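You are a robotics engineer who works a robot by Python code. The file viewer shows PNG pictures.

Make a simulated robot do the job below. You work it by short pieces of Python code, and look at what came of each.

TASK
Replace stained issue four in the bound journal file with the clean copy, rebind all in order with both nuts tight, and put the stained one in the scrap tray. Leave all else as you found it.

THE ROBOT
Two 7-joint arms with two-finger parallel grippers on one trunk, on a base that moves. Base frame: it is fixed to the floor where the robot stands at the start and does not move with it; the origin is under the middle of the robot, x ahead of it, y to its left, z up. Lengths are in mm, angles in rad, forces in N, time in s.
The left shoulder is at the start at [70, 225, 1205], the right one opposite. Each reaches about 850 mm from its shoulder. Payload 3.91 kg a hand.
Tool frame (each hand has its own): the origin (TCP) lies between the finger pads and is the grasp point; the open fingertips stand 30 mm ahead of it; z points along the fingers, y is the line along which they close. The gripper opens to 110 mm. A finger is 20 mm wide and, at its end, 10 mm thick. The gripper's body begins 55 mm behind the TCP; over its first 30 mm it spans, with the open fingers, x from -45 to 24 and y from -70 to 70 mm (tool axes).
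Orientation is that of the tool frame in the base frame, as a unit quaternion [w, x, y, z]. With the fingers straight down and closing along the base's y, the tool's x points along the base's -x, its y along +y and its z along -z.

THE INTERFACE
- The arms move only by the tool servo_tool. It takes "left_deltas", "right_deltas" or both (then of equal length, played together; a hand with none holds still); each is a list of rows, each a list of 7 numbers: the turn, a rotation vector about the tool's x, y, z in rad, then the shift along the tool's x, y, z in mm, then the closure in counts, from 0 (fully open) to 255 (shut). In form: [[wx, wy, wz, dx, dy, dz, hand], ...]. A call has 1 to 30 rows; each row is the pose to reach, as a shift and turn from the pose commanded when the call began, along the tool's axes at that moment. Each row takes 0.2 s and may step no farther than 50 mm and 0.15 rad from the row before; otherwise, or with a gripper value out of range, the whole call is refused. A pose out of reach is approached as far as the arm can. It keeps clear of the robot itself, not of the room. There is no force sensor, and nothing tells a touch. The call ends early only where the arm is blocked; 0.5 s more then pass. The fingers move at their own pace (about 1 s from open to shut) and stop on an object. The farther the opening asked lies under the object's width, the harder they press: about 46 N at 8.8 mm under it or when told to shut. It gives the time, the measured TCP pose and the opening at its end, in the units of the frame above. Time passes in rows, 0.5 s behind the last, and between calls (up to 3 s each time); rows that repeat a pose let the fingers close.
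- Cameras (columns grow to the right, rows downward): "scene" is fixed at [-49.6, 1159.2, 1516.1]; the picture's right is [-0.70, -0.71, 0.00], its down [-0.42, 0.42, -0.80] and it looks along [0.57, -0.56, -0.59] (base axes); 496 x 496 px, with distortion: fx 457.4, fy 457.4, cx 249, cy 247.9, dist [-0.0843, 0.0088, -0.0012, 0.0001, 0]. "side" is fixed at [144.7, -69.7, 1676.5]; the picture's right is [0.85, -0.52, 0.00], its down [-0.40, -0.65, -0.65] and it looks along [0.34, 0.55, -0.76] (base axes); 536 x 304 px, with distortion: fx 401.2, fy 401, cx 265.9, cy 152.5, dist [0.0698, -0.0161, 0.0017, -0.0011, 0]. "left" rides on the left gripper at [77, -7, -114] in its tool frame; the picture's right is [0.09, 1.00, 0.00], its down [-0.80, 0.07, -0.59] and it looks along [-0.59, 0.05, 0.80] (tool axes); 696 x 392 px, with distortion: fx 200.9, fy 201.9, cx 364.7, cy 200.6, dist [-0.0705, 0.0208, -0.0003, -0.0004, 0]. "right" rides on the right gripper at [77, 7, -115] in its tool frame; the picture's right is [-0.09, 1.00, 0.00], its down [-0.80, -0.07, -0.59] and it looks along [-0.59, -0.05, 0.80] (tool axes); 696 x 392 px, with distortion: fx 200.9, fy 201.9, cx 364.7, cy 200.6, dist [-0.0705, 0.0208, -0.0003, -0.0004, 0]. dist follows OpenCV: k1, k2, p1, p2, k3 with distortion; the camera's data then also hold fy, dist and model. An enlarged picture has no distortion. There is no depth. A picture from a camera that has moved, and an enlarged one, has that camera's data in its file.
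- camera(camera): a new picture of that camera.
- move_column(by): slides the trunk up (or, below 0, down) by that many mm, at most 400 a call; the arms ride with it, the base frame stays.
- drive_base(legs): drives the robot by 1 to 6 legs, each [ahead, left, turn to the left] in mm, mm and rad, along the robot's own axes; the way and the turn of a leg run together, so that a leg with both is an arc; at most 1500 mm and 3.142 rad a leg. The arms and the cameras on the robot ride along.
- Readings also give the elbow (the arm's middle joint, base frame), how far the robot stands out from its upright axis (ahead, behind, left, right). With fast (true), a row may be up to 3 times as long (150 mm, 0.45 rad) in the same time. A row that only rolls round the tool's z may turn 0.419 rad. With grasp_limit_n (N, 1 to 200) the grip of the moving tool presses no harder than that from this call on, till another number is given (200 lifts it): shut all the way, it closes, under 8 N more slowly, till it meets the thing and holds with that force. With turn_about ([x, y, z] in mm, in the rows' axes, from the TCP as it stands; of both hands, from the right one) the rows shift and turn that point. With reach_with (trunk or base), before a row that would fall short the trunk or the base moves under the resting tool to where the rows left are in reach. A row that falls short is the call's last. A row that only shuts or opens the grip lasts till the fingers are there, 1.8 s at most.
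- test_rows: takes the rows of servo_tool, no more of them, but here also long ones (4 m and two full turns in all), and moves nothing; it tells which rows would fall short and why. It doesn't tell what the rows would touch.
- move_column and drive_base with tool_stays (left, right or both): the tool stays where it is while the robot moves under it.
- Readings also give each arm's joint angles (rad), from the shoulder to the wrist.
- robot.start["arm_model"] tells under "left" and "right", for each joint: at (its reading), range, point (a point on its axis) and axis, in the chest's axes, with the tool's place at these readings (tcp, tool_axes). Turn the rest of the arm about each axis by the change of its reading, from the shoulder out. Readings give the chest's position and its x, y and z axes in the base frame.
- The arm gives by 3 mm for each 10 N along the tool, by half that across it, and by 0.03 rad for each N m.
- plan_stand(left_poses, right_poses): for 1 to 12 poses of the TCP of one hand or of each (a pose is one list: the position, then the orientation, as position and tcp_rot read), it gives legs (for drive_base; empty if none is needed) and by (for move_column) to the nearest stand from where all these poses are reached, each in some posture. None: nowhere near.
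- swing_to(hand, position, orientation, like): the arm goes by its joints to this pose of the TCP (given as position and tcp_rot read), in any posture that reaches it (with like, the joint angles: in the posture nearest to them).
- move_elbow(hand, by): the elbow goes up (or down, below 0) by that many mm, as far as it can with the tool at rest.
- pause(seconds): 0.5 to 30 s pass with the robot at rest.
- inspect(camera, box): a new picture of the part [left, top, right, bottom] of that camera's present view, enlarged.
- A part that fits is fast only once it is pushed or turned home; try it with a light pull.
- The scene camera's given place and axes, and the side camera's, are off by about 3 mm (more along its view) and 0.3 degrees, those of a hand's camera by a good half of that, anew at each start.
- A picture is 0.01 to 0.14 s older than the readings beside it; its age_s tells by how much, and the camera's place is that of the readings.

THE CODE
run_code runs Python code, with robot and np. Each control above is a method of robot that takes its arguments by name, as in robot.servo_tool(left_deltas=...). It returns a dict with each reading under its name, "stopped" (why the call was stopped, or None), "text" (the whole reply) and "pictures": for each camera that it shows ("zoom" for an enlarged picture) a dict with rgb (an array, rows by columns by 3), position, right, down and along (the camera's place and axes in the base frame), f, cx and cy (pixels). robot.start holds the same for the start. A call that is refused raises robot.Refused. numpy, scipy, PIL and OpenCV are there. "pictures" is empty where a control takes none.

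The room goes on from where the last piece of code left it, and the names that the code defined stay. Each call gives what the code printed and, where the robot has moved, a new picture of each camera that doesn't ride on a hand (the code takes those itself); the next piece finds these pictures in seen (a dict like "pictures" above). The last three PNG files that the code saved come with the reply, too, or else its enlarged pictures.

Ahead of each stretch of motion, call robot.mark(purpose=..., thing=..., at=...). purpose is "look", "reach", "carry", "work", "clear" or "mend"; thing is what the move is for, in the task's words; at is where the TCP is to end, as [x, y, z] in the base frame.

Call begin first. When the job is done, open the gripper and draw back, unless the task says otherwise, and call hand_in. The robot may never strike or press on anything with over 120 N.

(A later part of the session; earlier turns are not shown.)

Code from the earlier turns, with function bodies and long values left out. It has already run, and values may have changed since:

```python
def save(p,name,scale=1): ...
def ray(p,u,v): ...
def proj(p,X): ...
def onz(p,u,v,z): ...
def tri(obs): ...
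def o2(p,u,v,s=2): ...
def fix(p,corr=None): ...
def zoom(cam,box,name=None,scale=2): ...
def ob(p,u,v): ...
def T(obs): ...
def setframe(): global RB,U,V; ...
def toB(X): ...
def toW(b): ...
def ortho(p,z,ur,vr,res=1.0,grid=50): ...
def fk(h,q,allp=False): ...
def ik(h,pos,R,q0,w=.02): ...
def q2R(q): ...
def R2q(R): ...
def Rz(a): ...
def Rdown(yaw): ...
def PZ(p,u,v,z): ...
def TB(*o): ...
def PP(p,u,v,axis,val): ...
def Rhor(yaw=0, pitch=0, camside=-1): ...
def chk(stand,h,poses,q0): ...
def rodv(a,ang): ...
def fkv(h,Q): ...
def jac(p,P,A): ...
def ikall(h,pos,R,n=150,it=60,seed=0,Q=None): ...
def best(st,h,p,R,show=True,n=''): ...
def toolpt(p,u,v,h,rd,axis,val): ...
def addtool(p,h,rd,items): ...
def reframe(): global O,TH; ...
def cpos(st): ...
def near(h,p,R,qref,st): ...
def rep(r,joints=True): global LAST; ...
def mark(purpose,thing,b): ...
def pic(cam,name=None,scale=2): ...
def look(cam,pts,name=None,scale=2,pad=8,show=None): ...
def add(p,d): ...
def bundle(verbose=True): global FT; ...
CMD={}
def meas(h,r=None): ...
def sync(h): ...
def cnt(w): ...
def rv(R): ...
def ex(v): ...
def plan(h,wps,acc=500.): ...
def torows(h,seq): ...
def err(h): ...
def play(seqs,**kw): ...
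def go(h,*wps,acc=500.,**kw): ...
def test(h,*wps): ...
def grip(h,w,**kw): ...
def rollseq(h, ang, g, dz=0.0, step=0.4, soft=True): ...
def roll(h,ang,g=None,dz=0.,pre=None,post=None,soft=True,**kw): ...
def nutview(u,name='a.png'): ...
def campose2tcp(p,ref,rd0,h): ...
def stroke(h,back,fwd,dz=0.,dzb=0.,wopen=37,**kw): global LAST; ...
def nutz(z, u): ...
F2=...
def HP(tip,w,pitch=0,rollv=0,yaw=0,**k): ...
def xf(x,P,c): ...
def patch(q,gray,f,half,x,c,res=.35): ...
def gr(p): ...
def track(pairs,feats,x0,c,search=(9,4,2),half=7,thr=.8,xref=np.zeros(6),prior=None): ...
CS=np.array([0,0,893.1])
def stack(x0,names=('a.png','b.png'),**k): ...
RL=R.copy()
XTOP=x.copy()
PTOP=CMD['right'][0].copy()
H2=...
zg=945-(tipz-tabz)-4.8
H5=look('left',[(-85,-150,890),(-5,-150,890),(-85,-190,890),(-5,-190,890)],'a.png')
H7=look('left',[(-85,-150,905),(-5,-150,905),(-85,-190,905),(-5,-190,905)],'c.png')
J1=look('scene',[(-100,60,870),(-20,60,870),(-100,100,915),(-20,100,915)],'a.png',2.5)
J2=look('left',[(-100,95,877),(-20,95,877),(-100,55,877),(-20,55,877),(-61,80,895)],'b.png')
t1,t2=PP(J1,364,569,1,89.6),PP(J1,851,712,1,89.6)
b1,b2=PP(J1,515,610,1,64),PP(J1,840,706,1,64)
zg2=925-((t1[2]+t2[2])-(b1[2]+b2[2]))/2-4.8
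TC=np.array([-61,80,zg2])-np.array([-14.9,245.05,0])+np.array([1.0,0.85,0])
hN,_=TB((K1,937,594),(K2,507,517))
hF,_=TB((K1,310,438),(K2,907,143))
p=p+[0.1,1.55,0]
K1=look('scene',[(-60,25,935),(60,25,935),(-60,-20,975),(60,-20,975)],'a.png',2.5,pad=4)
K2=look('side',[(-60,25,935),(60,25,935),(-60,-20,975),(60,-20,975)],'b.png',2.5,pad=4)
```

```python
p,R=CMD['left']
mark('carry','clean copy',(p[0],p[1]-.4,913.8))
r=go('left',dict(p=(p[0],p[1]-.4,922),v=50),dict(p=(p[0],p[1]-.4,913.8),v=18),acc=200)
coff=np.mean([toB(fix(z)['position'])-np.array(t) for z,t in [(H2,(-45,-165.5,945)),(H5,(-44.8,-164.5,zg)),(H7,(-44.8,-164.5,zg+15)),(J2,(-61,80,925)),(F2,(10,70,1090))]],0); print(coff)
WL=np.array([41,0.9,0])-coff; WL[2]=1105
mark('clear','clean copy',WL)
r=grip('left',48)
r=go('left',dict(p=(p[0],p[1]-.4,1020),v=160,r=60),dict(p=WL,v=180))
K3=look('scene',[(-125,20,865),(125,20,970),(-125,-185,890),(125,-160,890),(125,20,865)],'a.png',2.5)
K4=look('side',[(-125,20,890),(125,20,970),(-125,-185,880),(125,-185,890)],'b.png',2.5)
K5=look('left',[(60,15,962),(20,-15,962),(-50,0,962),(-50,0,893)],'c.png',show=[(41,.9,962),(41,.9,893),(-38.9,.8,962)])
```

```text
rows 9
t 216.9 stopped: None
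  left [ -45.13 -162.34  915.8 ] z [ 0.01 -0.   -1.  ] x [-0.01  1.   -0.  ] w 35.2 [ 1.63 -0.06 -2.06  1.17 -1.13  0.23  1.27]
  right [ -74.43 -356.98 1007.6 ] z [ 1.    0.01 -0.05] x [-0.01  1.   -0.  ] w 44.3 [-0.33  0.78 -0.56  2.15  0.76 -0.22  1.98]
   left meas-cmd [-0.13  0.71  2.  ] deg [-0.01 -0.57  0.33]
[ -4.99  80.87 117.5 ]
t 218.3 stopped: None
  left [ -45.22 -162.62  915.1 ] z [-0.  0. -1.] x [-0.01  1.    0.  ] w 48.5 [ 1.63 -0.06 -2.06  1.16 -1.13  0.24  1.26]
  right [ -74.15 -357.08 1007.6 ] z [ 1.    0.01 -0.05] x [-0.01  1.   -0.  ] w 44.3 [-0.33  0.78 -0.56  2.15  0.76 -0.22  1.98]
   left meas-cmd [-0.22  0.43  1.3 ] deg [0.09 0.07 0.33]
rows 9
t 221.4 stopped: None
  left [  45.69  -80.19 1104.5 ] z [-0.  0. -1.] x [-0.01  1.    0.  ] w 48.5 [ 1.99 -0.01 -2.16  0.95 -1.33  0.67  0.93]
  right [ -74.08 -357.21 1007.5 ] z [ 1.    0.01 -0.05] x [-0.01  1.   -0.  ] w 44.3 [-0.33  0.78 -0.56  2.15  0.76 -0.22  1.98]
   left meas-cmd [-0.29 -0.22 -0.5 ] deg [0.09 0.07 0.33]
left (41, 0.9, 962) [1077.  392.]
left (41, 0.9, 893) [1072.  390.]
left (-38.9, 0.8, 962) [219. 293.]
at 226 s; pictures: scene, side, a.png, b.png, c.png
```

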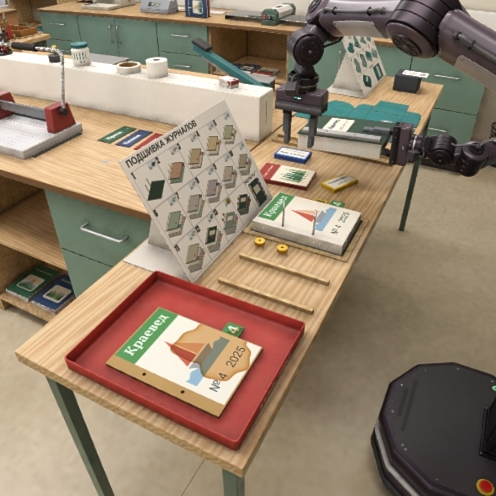

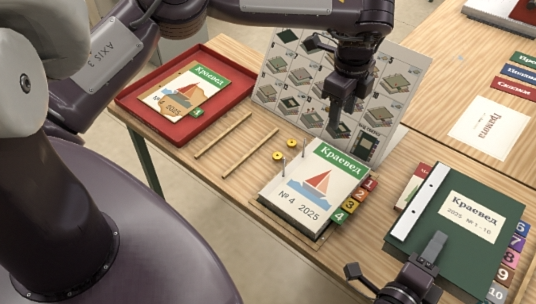

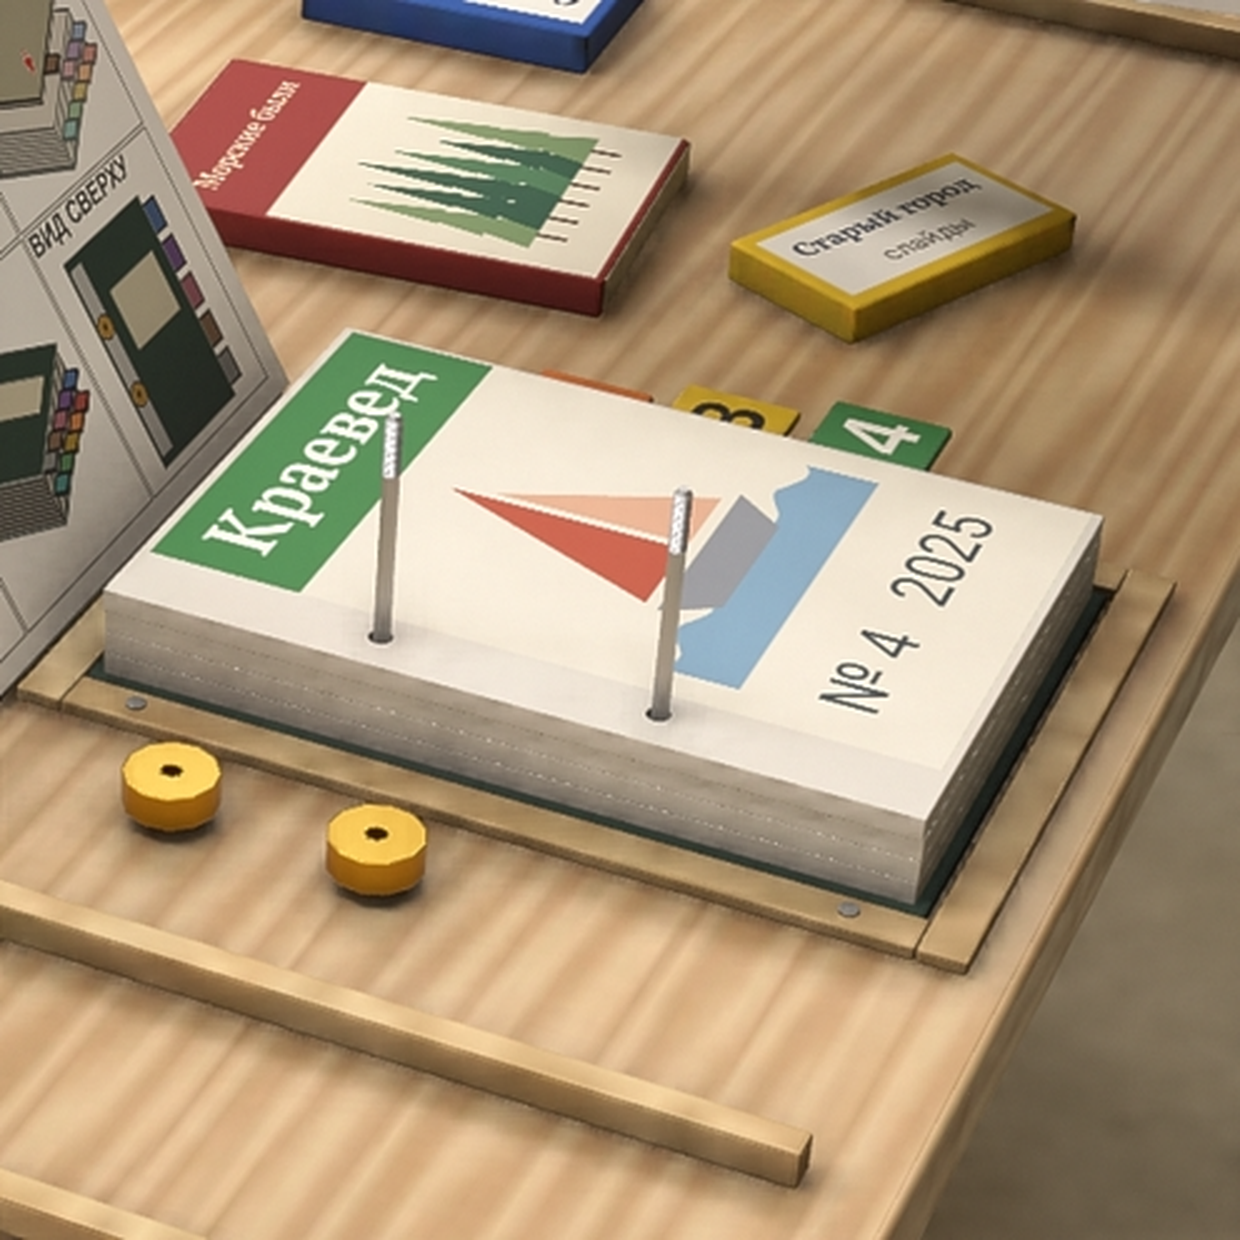

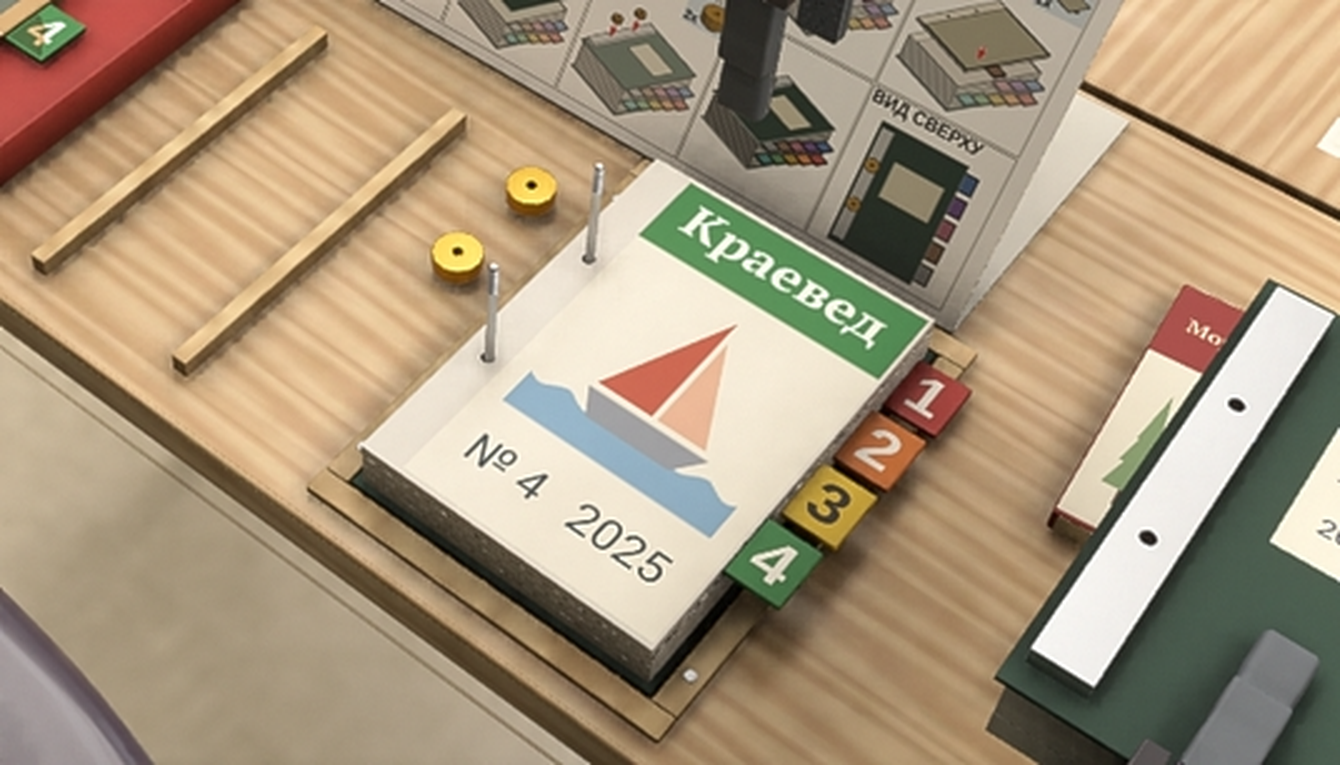

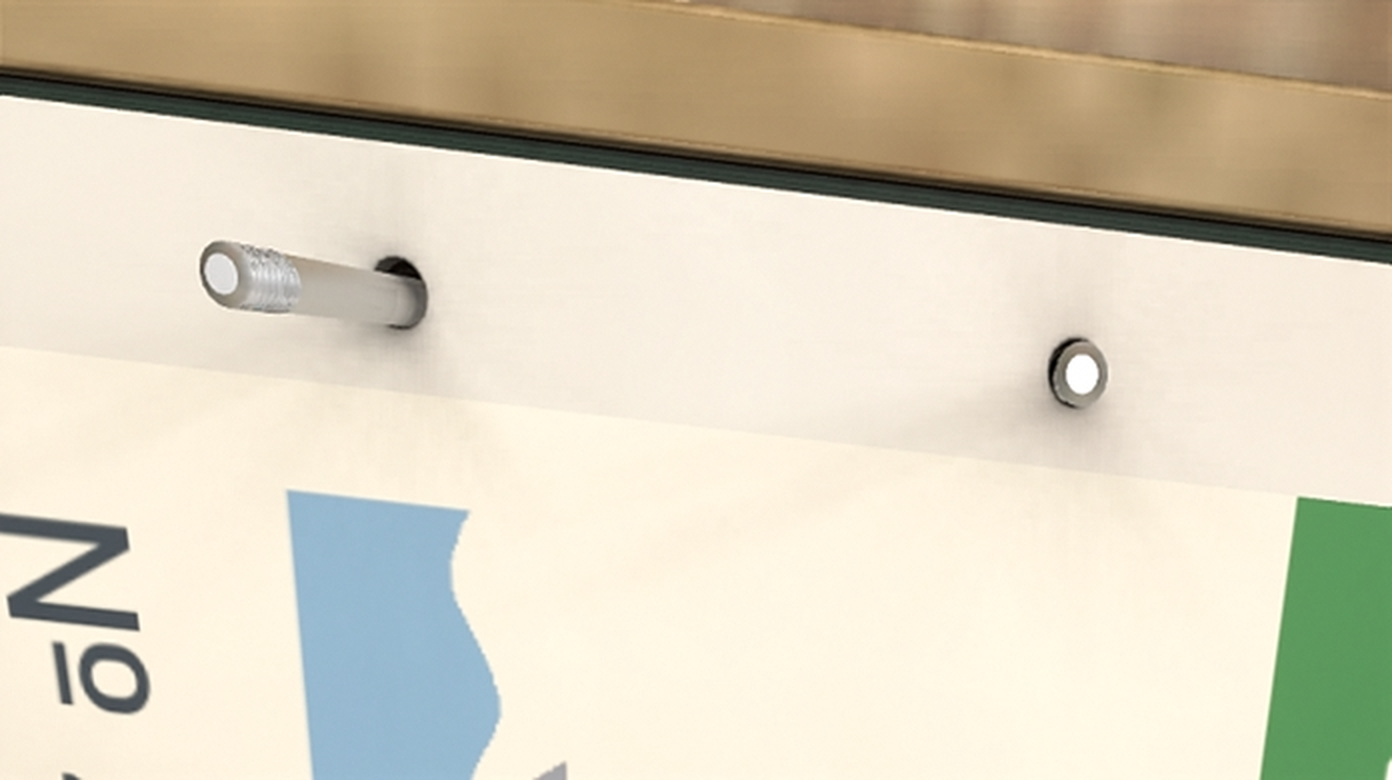

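```python
def retarget(x,pR,roll_,pitch_,yaw_,barxy,zfar):
    # hand command that takes the bundle from tracked pose x to the wanted one
    xt=np.zeros(6); xt[3:]=np.radians([roll_,pitch_,yaw_])
    c=xf(xt,(0,0,945.5),CS); f=xf(xt,(40,0,893.1),CS)
    xt[:3]=[barxy[0]-c[0],barxy[1]-c[1],zfar-f[2]]
    dR=ex(xt[3:])@ex(x[3:]).T
    p,R=pR; return dR@(p-(CS+x[:3]))+CS+xt[:3],dR@R,xt
pt,Rt_,xt=retarget(XTOP,(PTOP,RL),0,4.3,0.4,(1.2,.85),970); print(pt-PTOP,xt)
mark('carry','upper issues',pt)
r=go('right',dict(p=(pt[0],pt[1],PTOP[2]),R=Rt_,v=130,r=8),dict(p=pt,v=25),acc=170)
x,a,b=stack(np.r_[xt[:3],np.degrees(xt[3:])],names=('a.png',None)); XR=x.copy()
L1=zoom('left',[proj(fix(pic('left')),toW((41,.9,990)))[i%2]+d for i,d in enumerate((-20,-12,20,12))],'b.png')
print(((proj(fix(L1),toW((41,.9,962)))+.5)*2-.5), 'earlier tip pixel offset', PZ(K5,1081,374,962))
L2=look('right',[(-118,20,960),(-118,20,1035),(-118,-10,960),(-118,-10,1035),(118,20,960),(-40,0,950)],'c.png',pad=4)
```

```text
[-2.7   1.23 -7.23] [-2.73  0.84 79.9   0.    0.08  0.01]
rows 17
t 230.4 stopped: None
  left [  44.46  -77.24 1105.5 ] z [ 0.  0. -1.] x [-0.01  1.    0.  ] w 48.5 [ 1.99 -0.01 -2.16  0.95 -1.33  0.68  0.93]
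  right [ -79.42  -60.52 1000.  ] z [ 1.   -0.01 -0.07] x [ 0.01  1.   -0.01] w 44.3 [-0.07 -0.12 -1.01  1.68  1.02 -0.04  1.36]
   right meas-cmd [-0.41 -0.74 -3.19] deg [-0.01  2.02  0.25]
  track n [14, 16] med res 0.08 shift [-3.26  0.12 79.98] deg(roll u,pitch v,yaw) [-0.07  4.27  0.66]
  holes of five [-43.14  -0.34 976.06] [ 36.63   0.58 970.11]  bar holes [ -39.24   -0.25 1028.31] [  40.53    0.67 1022.36]  far edge 964.3 964.5
[686.6  386.19] earlier tip pixel offset [ 41.24   2.31 962.  ]
at 238 s; pictures: scene, side, a.png, b.png, c.png
```

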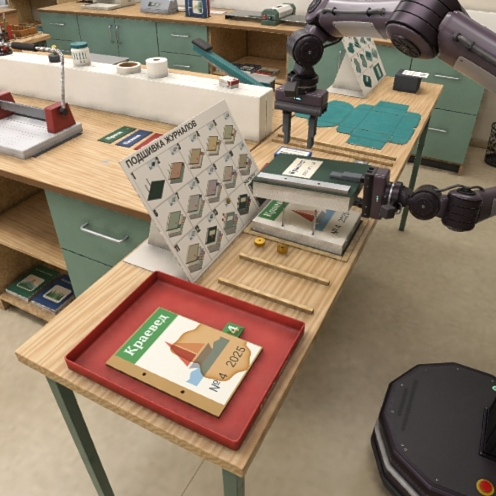

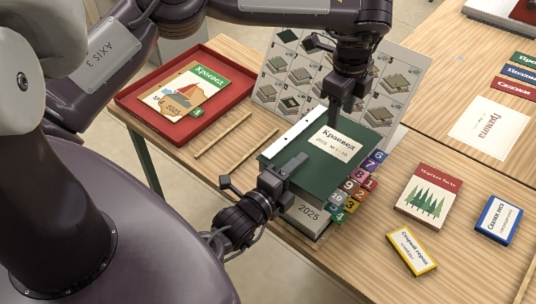

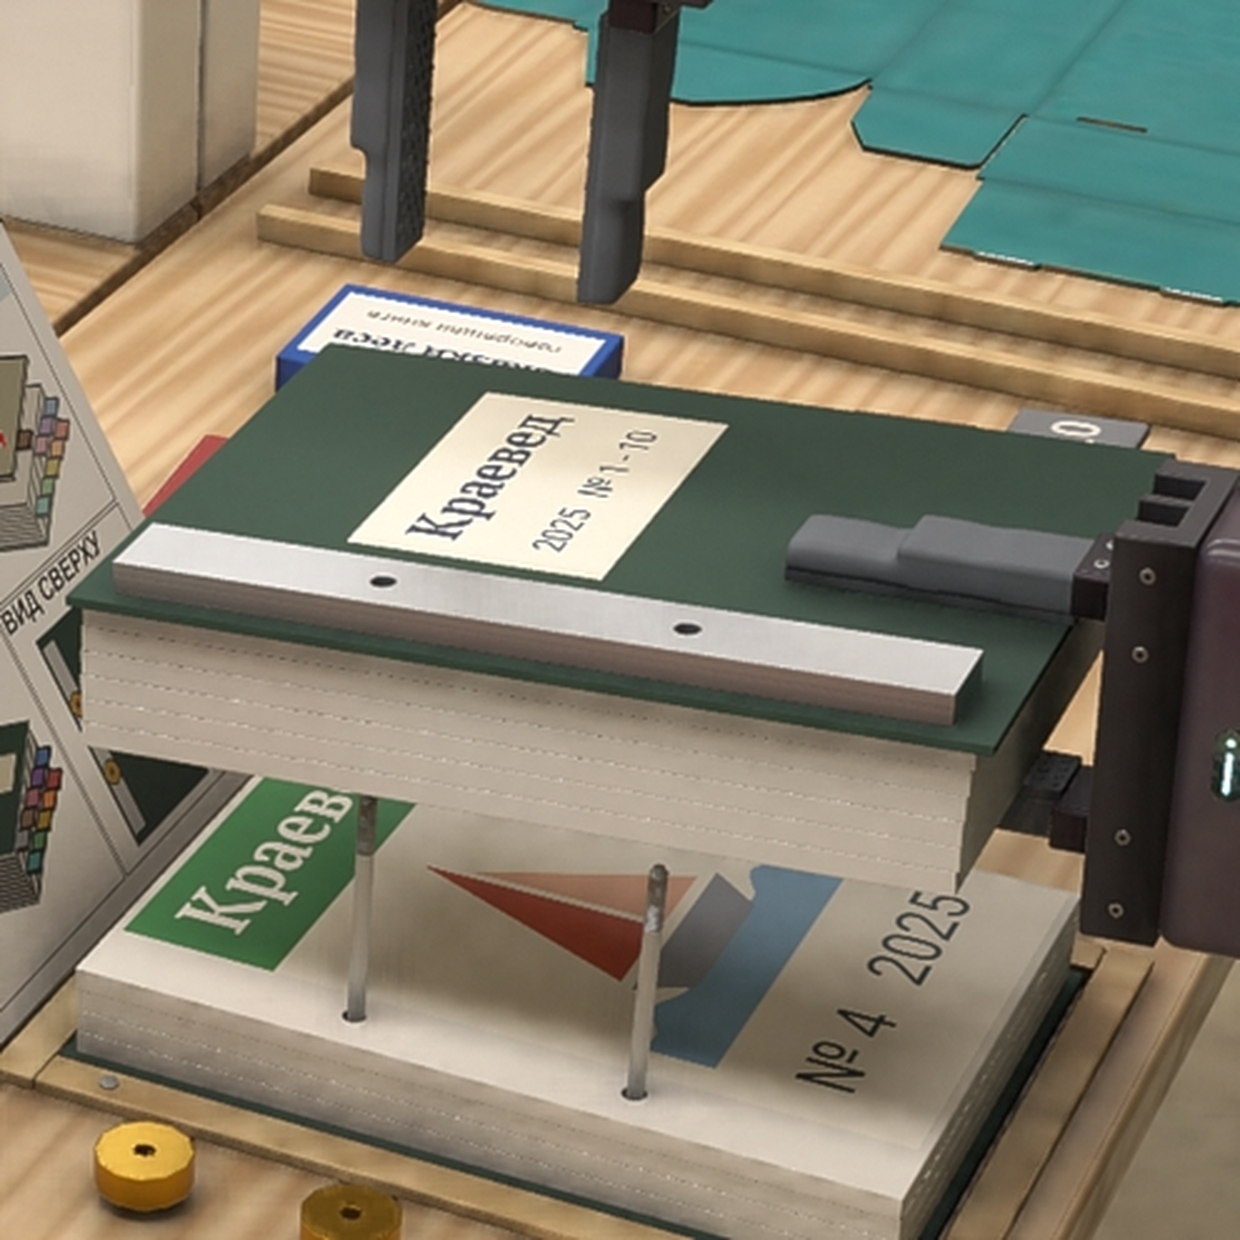

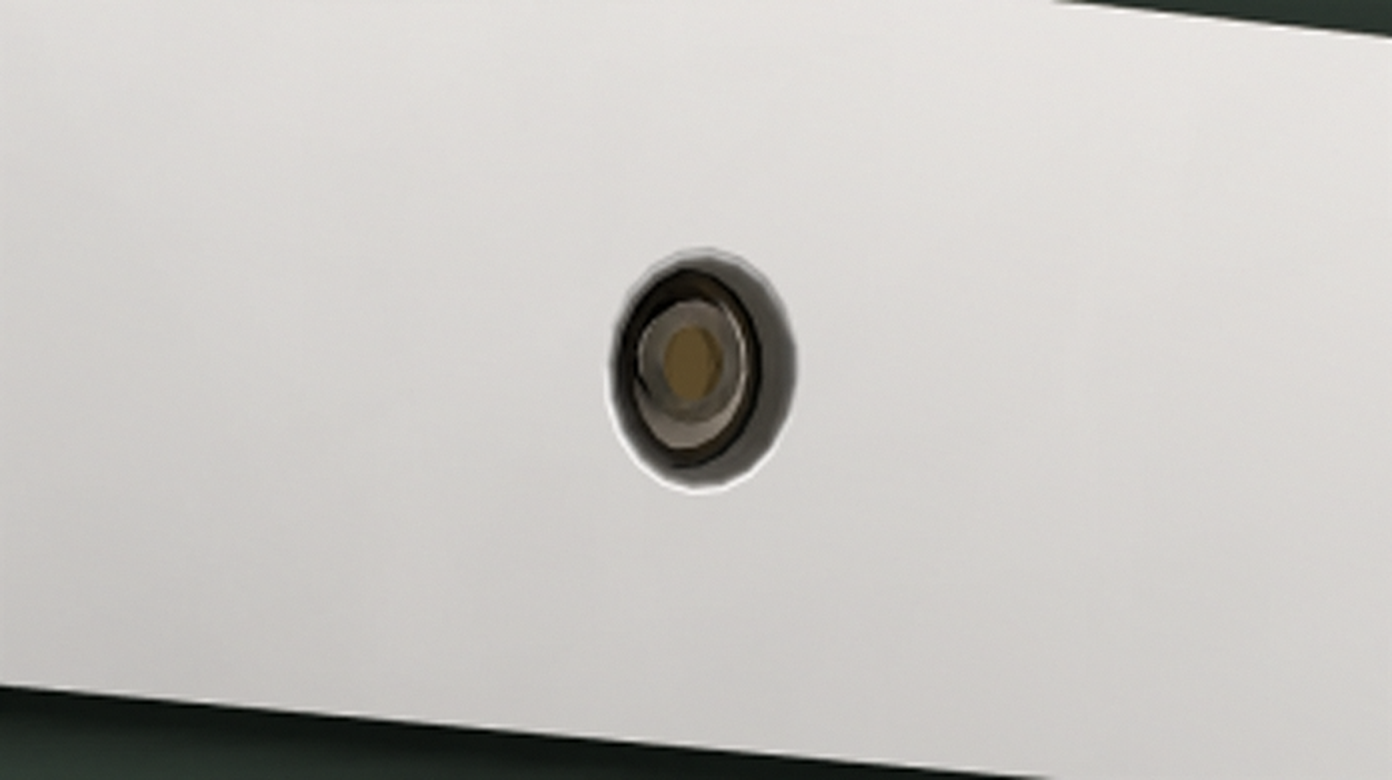

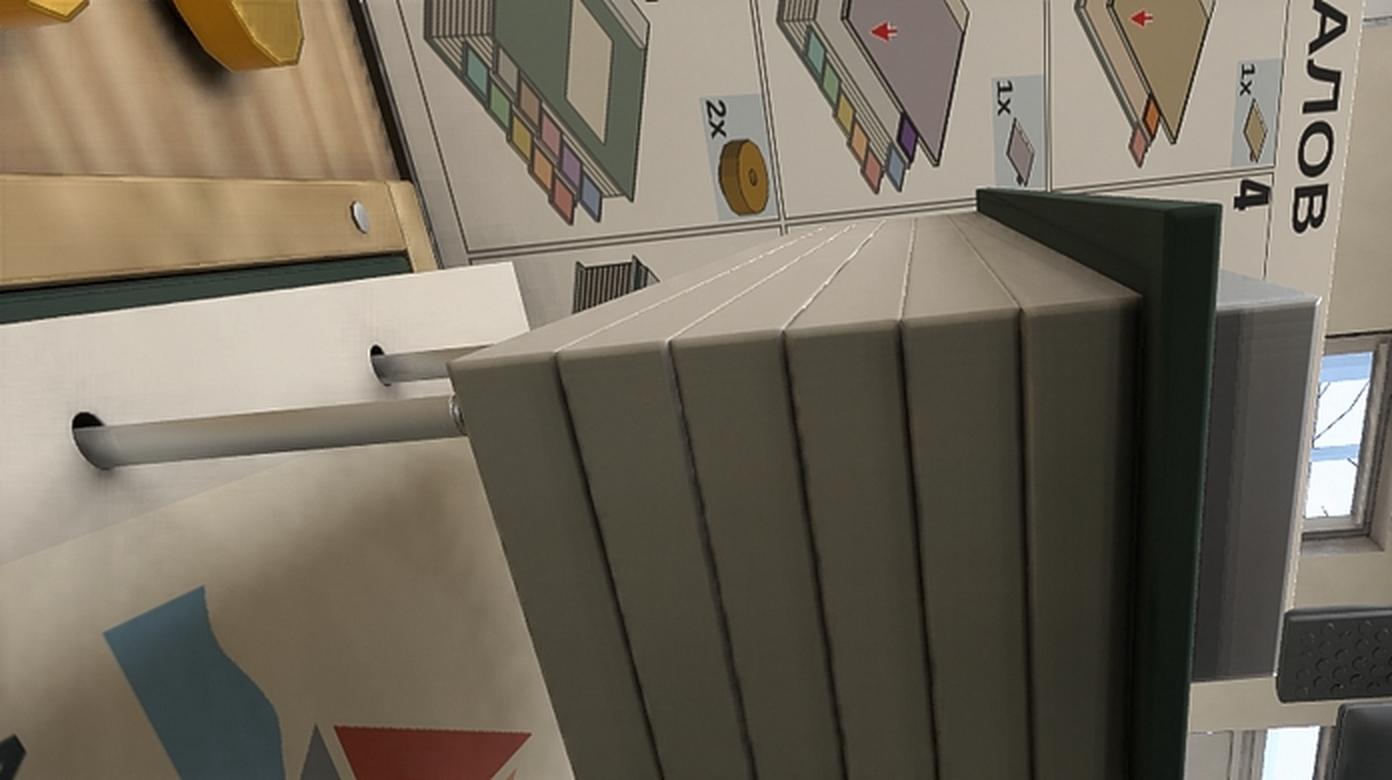

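```python
cN=xf(XR,(-121.2,17.4,937.4),CS); cF=xf(XR,(120.8,17.4,937.4),CS)
oN=cN-PP(L2,1222,203,0,cN[0]); oF=cF-PP(L2,984,188,0,cF[0]); print(cN,cF,oN,oF)
print('near',[(PP(L2,*p,0,-116.5)+oN)[1:] for p in [(447,360),(556,352),(667,342),(782,330),(900,319),(1018,308),(1140,293)]])
print('far',[(PP(L2,*p,0,118.5)+oF)[1:] for p in [(826,228),(856,224),(886,221),(916,218),(948,215),(975,212)]])
print('issue4 far corner',PP(L2,513,262,0,118.6)+oF,'posts',PP(L2,440,418,0,-38.9)+(2*oN+oF)/3,PP(L2,440,364,0,41)+(oN+2*oF)/3)
L3=look('scene',[(-122,13,975),(-122,13,1030),(-100,-5,1000)],'a.png',2,pad=4)
L4=look('scene',[(122,13,960),(122,13,1012),(100,-5,1000)],'b.png',2,pad=4)
```

```text
[-121.02   16.2  1026.27] [ 120.29   18.98 1008.25] [ 0.    1.05 -1.56] [0.   0.9  0.77]
near [array([ 12.31, 980.55]), array([ 12.19, 987.56]), array([ 12.16, 994.57]), array([  12.22, 1001.66]), array([  12.21, 1008.75]), array([  12.2 , 1015.66]), array([  12.36, 1022.62])]
far [array([ 14.69, 970.86]), array([ 14.85, 978.05]), array([ 14.82, 985.16]), array([ 14.79, 992.23]), array([ 14.72, 999.72]), array([  14.75, 1006.01])]
issue4 far corner [118.6   14.5  893.13] posts [-38.9    0.6  940.44] [ 41.     0.68 904.19]
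at 241 s; pictures: a.png, b.png
```

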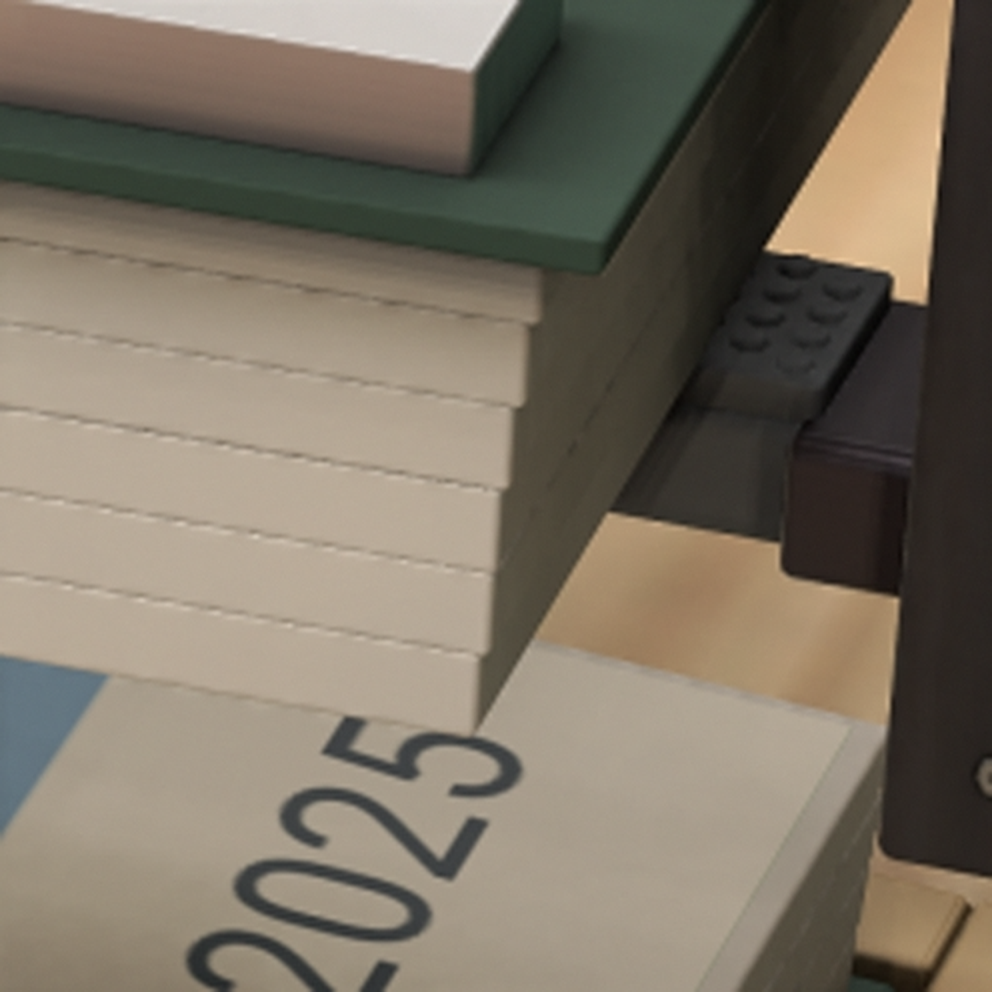

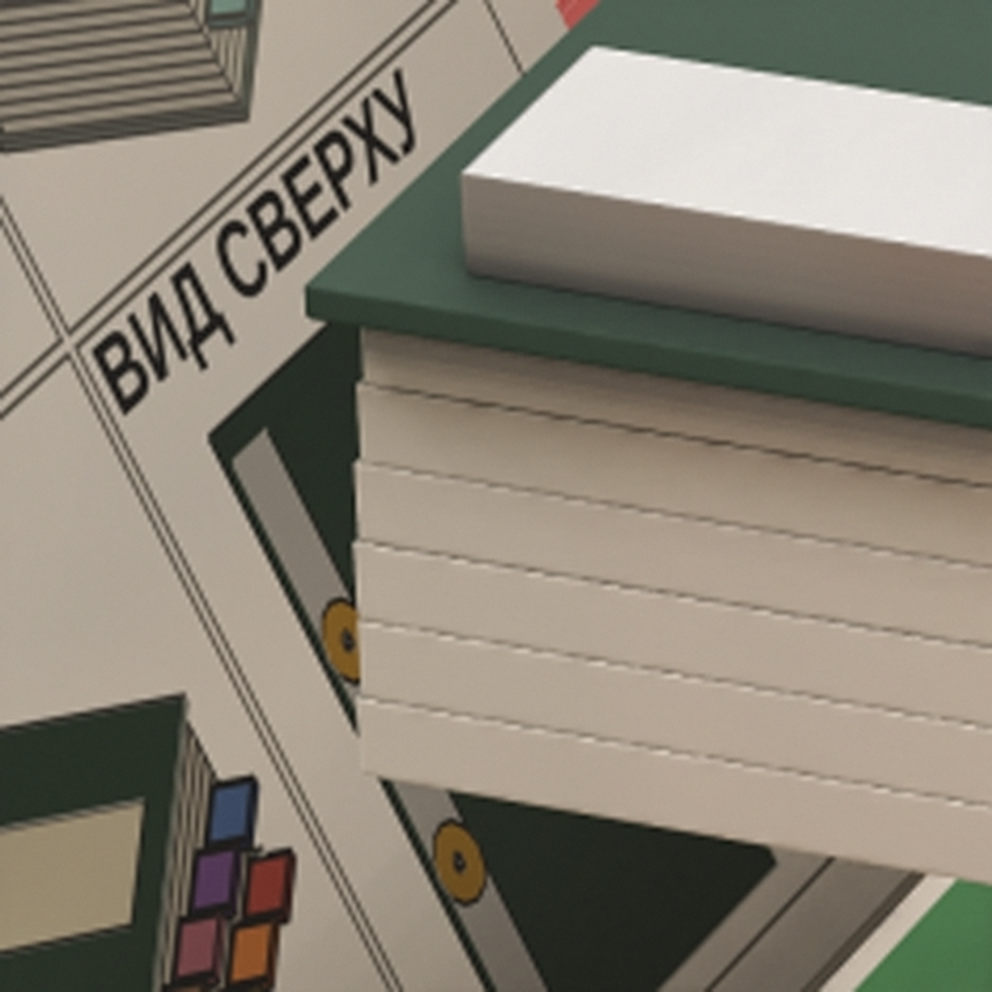

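```python
pt,Rt_,xt=retarget(XR,CMD['right'],0,4.3,0.03,(0.85,1.0),964.5); print(pt-CMD['right'][0])
r=go('right',dict(p=pt,R=Rt_,v=10,om=.03),acc=100)
x,a,b=stack(np.r_[xt[:3],np.degrees(xt[3:])],names=('a.png',None)); XR=x.copy()
def thru(name): 
    c=proj(fix(pic('left')),toW((41,.9,990))); return zoom('left',[c[i%2]+d for i,d in enumerate((-20,-12,20,12))],name)
L1=thru('b.png')
```

```text
[-0.46  1.69 -5.59]
rows 4
t 244.7 stopped: None
  left [  44.62  -77.09 1105.4 ] z [ 0.  0. -1.] x [-0.01  1.    0.  ] w 48.5 [ 1.99 -0.01 -2.16  0.95 -1.33  0.67  0.93]
  right [-78.73 -58.11 995.4 ] z [ 1.   -0.01 -0.07] x [0.01 1.   0.  ] w 44.3 [-0.05 -0.12 -1.04  1.65  1.06 -0.05  1.39]
   right meas-cmd [ 0.76 -0.03 -2.2 ] deg [0.24 2.   0.58]
  track n [13, 16] med res 0.08 shift [-3.12  1.11 74.95] deg(roll u,pitch v,yaw) [0.07 4.26 0.21]
  holes of five [-43.01   0.97 971.02] [ 36.77   1.26 965.08]  bar holes [ -39.12    0.91 1023.27] [  40.66    1.21 1017.33]  far edge 959.3 959.1
at 249 s; pictures: scene, side, a.png, b.png
```

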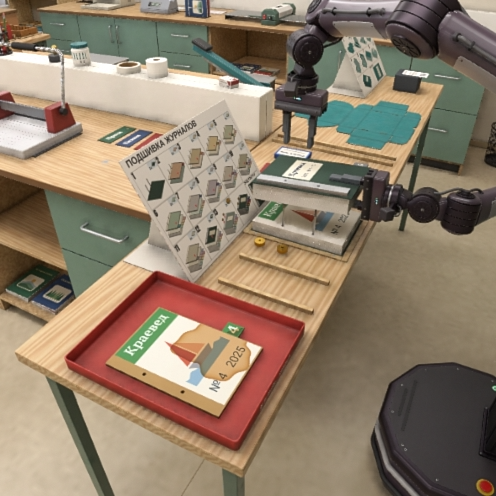

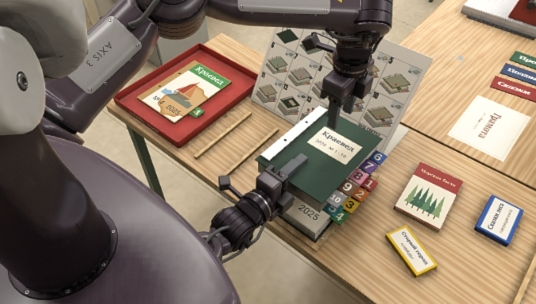

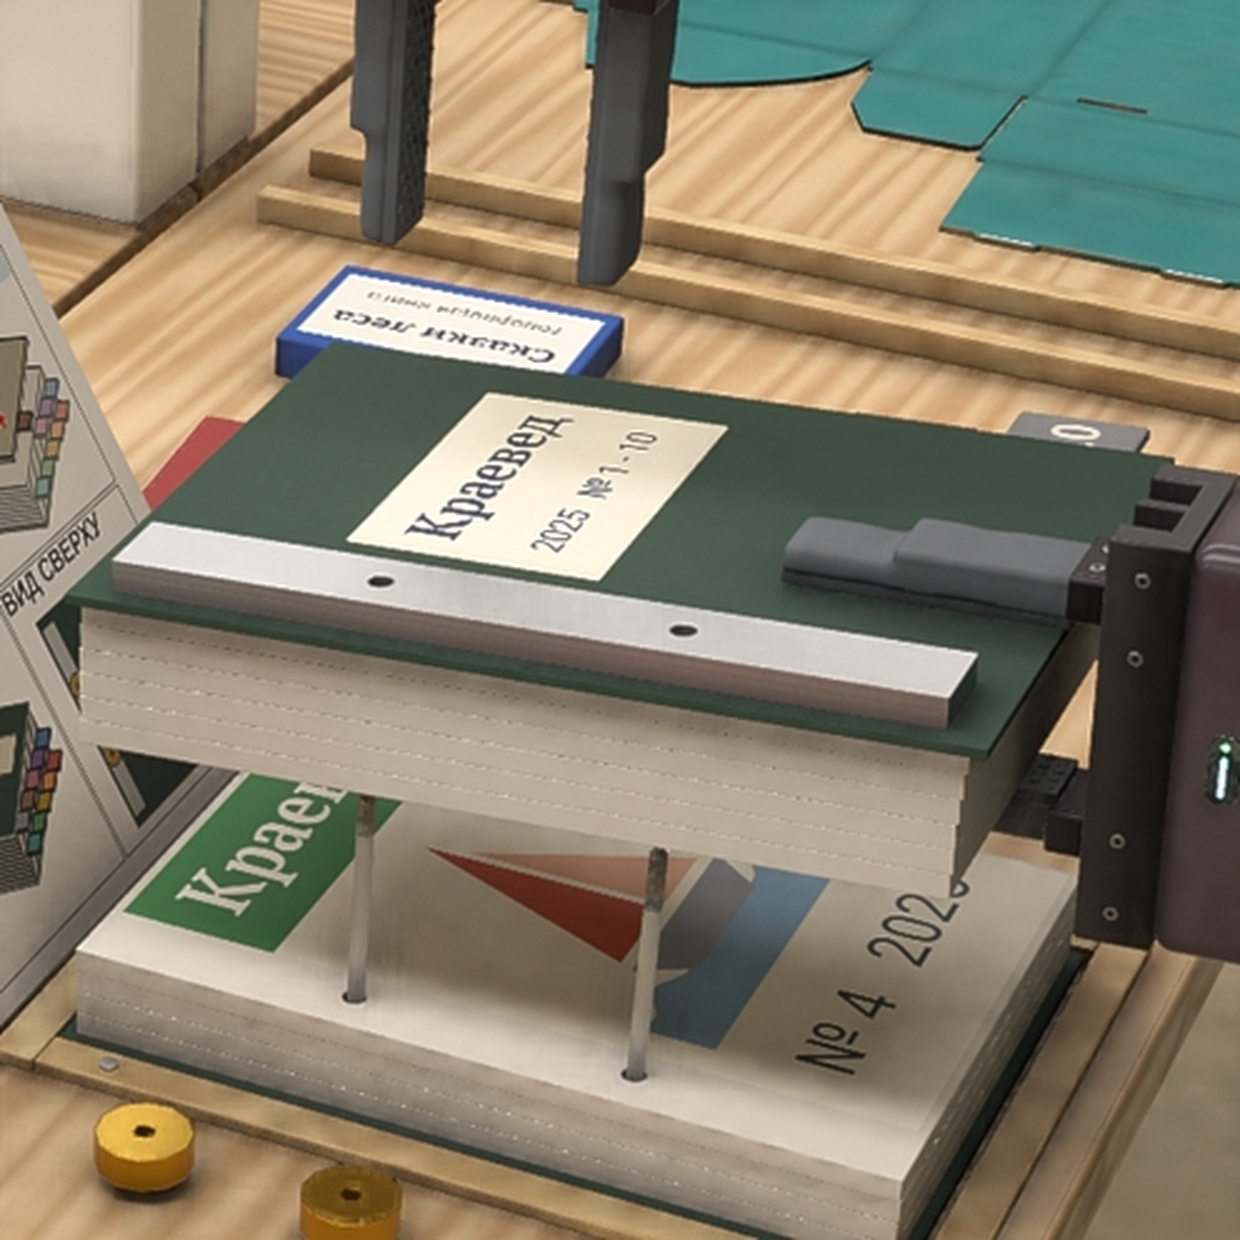

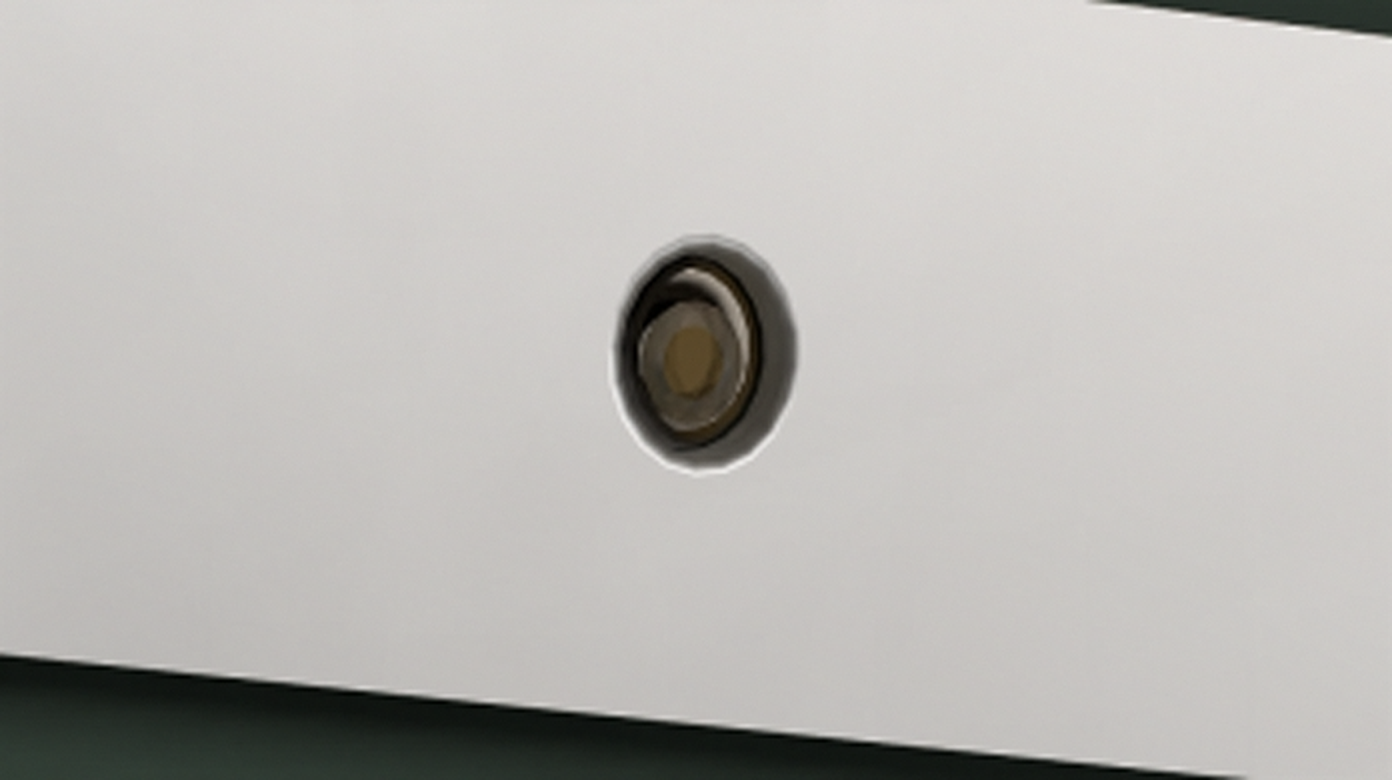

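```python
p,R=CMD['right']; p=p+[-.1,-.4,0]
mark('carry','upper issues',p+[0,0,-64])
r=go('right',dict(p=p+[0,0,-2],v=8),dict(p=p+[0,0,-30],v=14),acc=100)
x,a,b=stack([-3.1,.8,45,0,4.2,.2],names=('a.png',None)); XR=x.copy()
L1=thru('b.png')
```

```text
rows 12
t 252.7 stopped: None
  left [  44.49  -77.15 1105.5 ] z [ 0.  0. -1.] x [-0.01  1.    0.  ] w 48.5 [ 1.99 -0.01 -2.16  0.95 -1.33  0.67  0.93]
  right [-79.39 -58.53 963.8 ] z [ 1.   -0.01 -0.07] x [0.01 1.   0.  ] w 44.3 [-0.06 -0.12 -1.02  1.56  1.04  0.    1.46]
   right meas-cmd [ 0.19 -0.04 -3.8 ] deg [0.24 2.   0.58]
  track n [13, 14] med res 0.06 shift [-3.25  0.77 44.15] deg(roll u,pitch v,yaw) [0.09 4.27 0.14]
  holes of five [-43.14   0.67 940.22] [ 36.64   0.88 934.27]  bar holes [-39.24   0.6  992.48] [ 40.54   0.8  986.52]  far edge 928.5 928.3
at 257 s; pictures: scene, side, a.png, b.png
```

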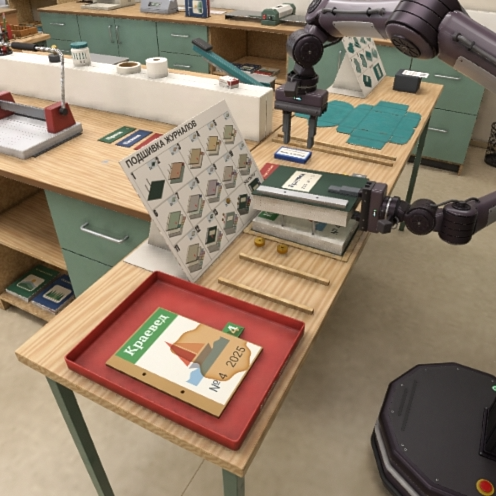

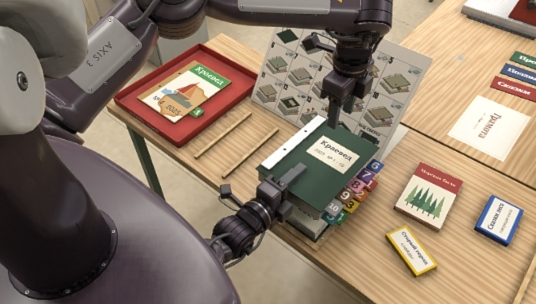

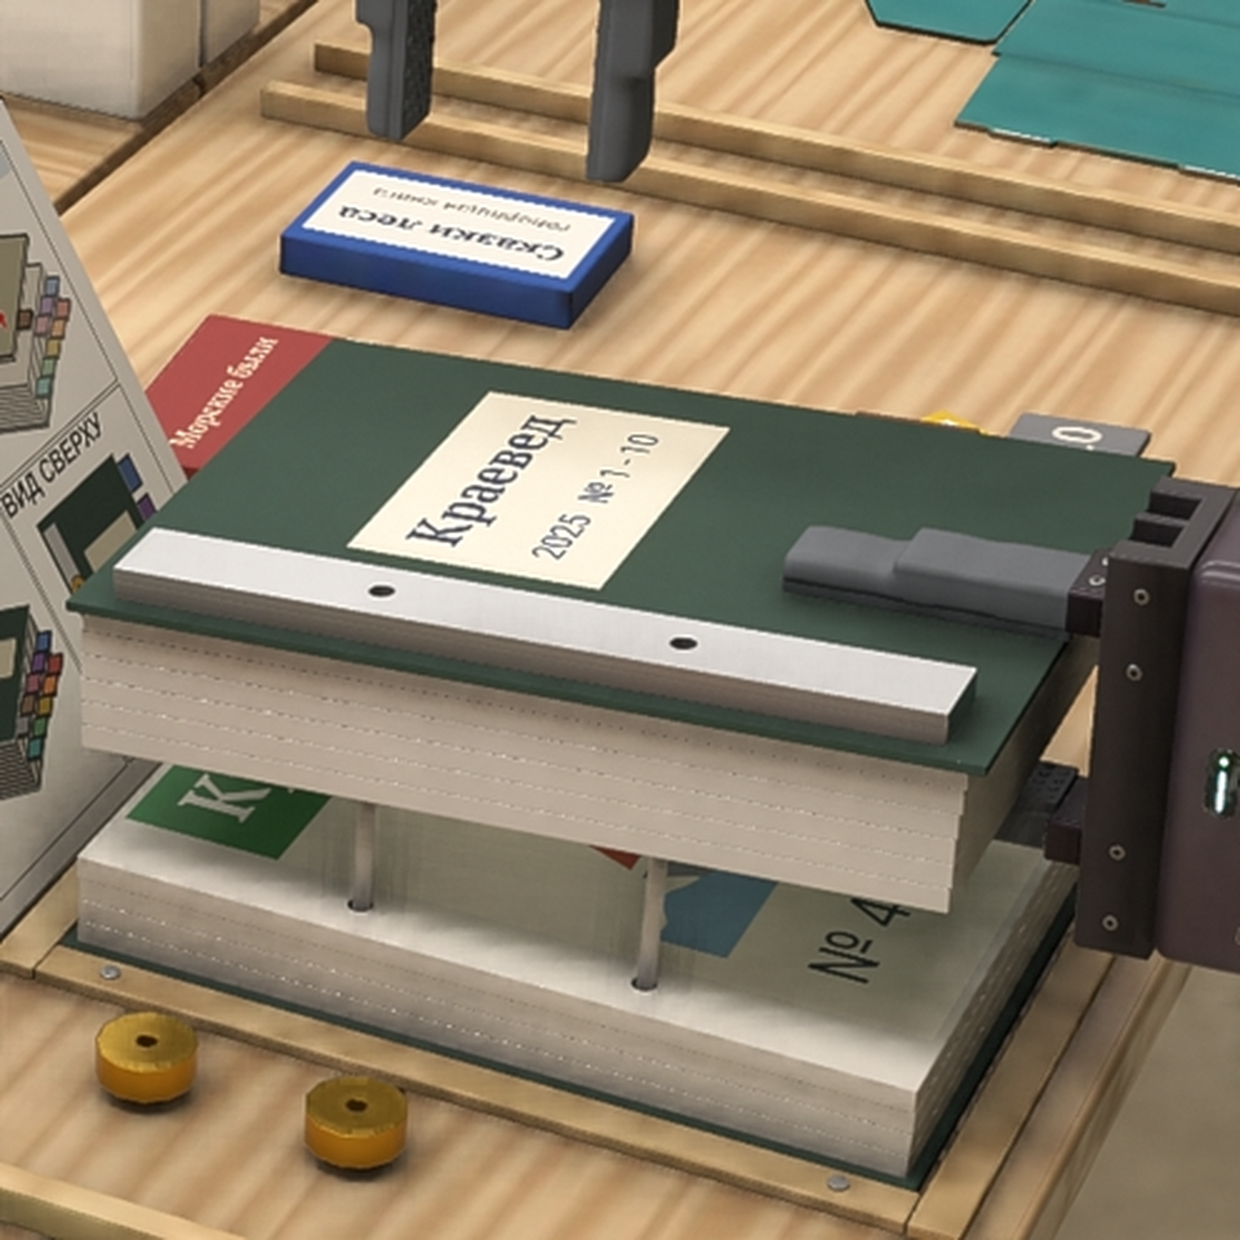

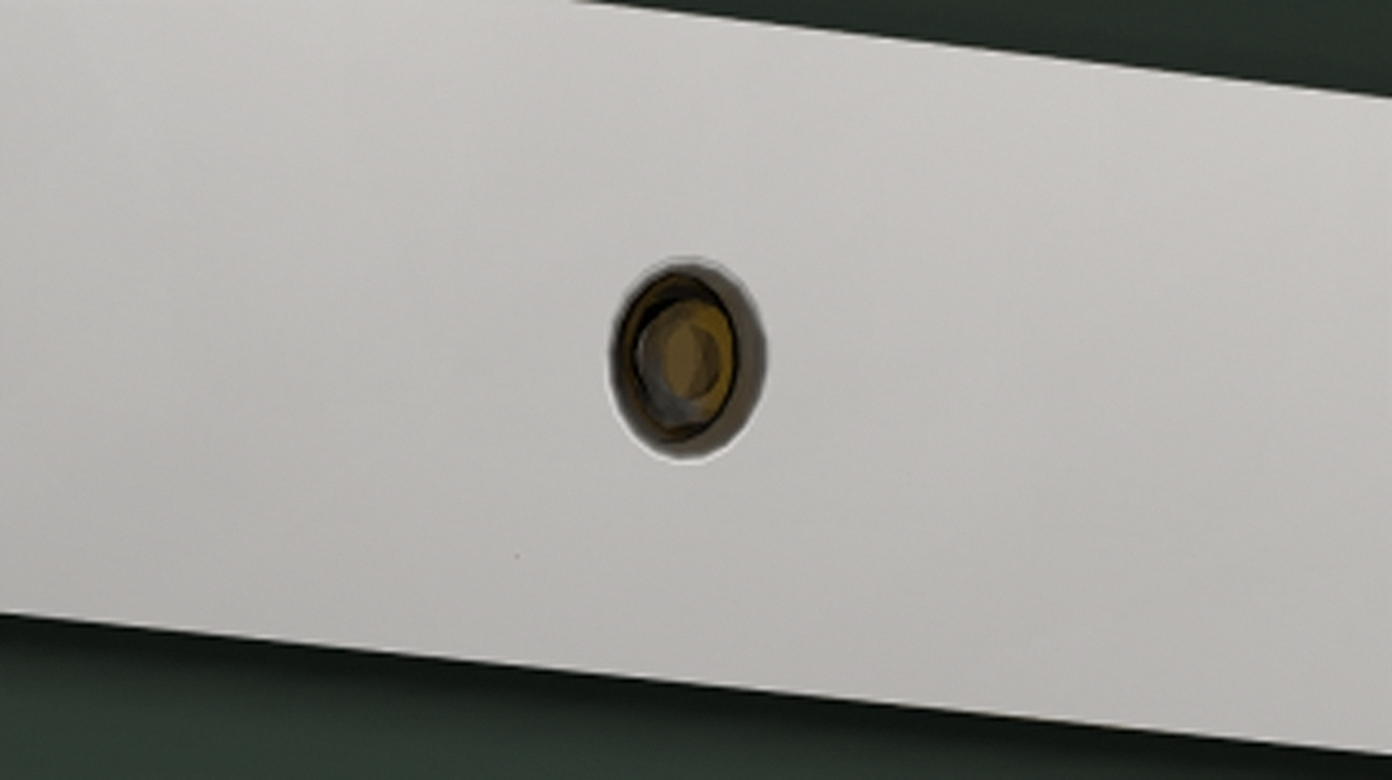

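```python
p,R=CMD['right']
r=go('right',dict(p=p+[.3,0,-32],v=22),acc=100)
x,a,b=stack([-3.1,.8,12,0,4.2,.2],names=('a.png',None))
```

```text
rows 9
t 261.5 stopped: None
  left [  43.04  -77.72 1105.3 ] z [ 0. -0. -1.] x [-0.01  1.   -0.  ] w 48.5 [ 1.98 -0.02 -2.16  0.94 -1.33  0.68  0.93]
  right [-78.98 -57.61 942.2 ] z [ 1.   -0.02 -0.02] x [0.02 1.   0.03] w 44.3 [-0.05 -0.13 -1.01  1.44  1.03  0.1   1.59]
   right meas-cmd [0.3  0.87 6.6 ] deg [ 2.07 -0.77  0.31]
  track n [1, 12] med res 0.08 shift [ 9.16  6.1  15.98] deg(roll u,pitch v,yaw) [ 2.05 -1.06 -1.33]
  holes of five [-30.82   7.04 908.36] [ 49.14   5.17 909.81]  bar holes [-31.82   5.18 960.72] [ 48.15   3.31 962.17]  far edge 911.7 905.8
at 264 s; pictures: scene, side, a.png
```

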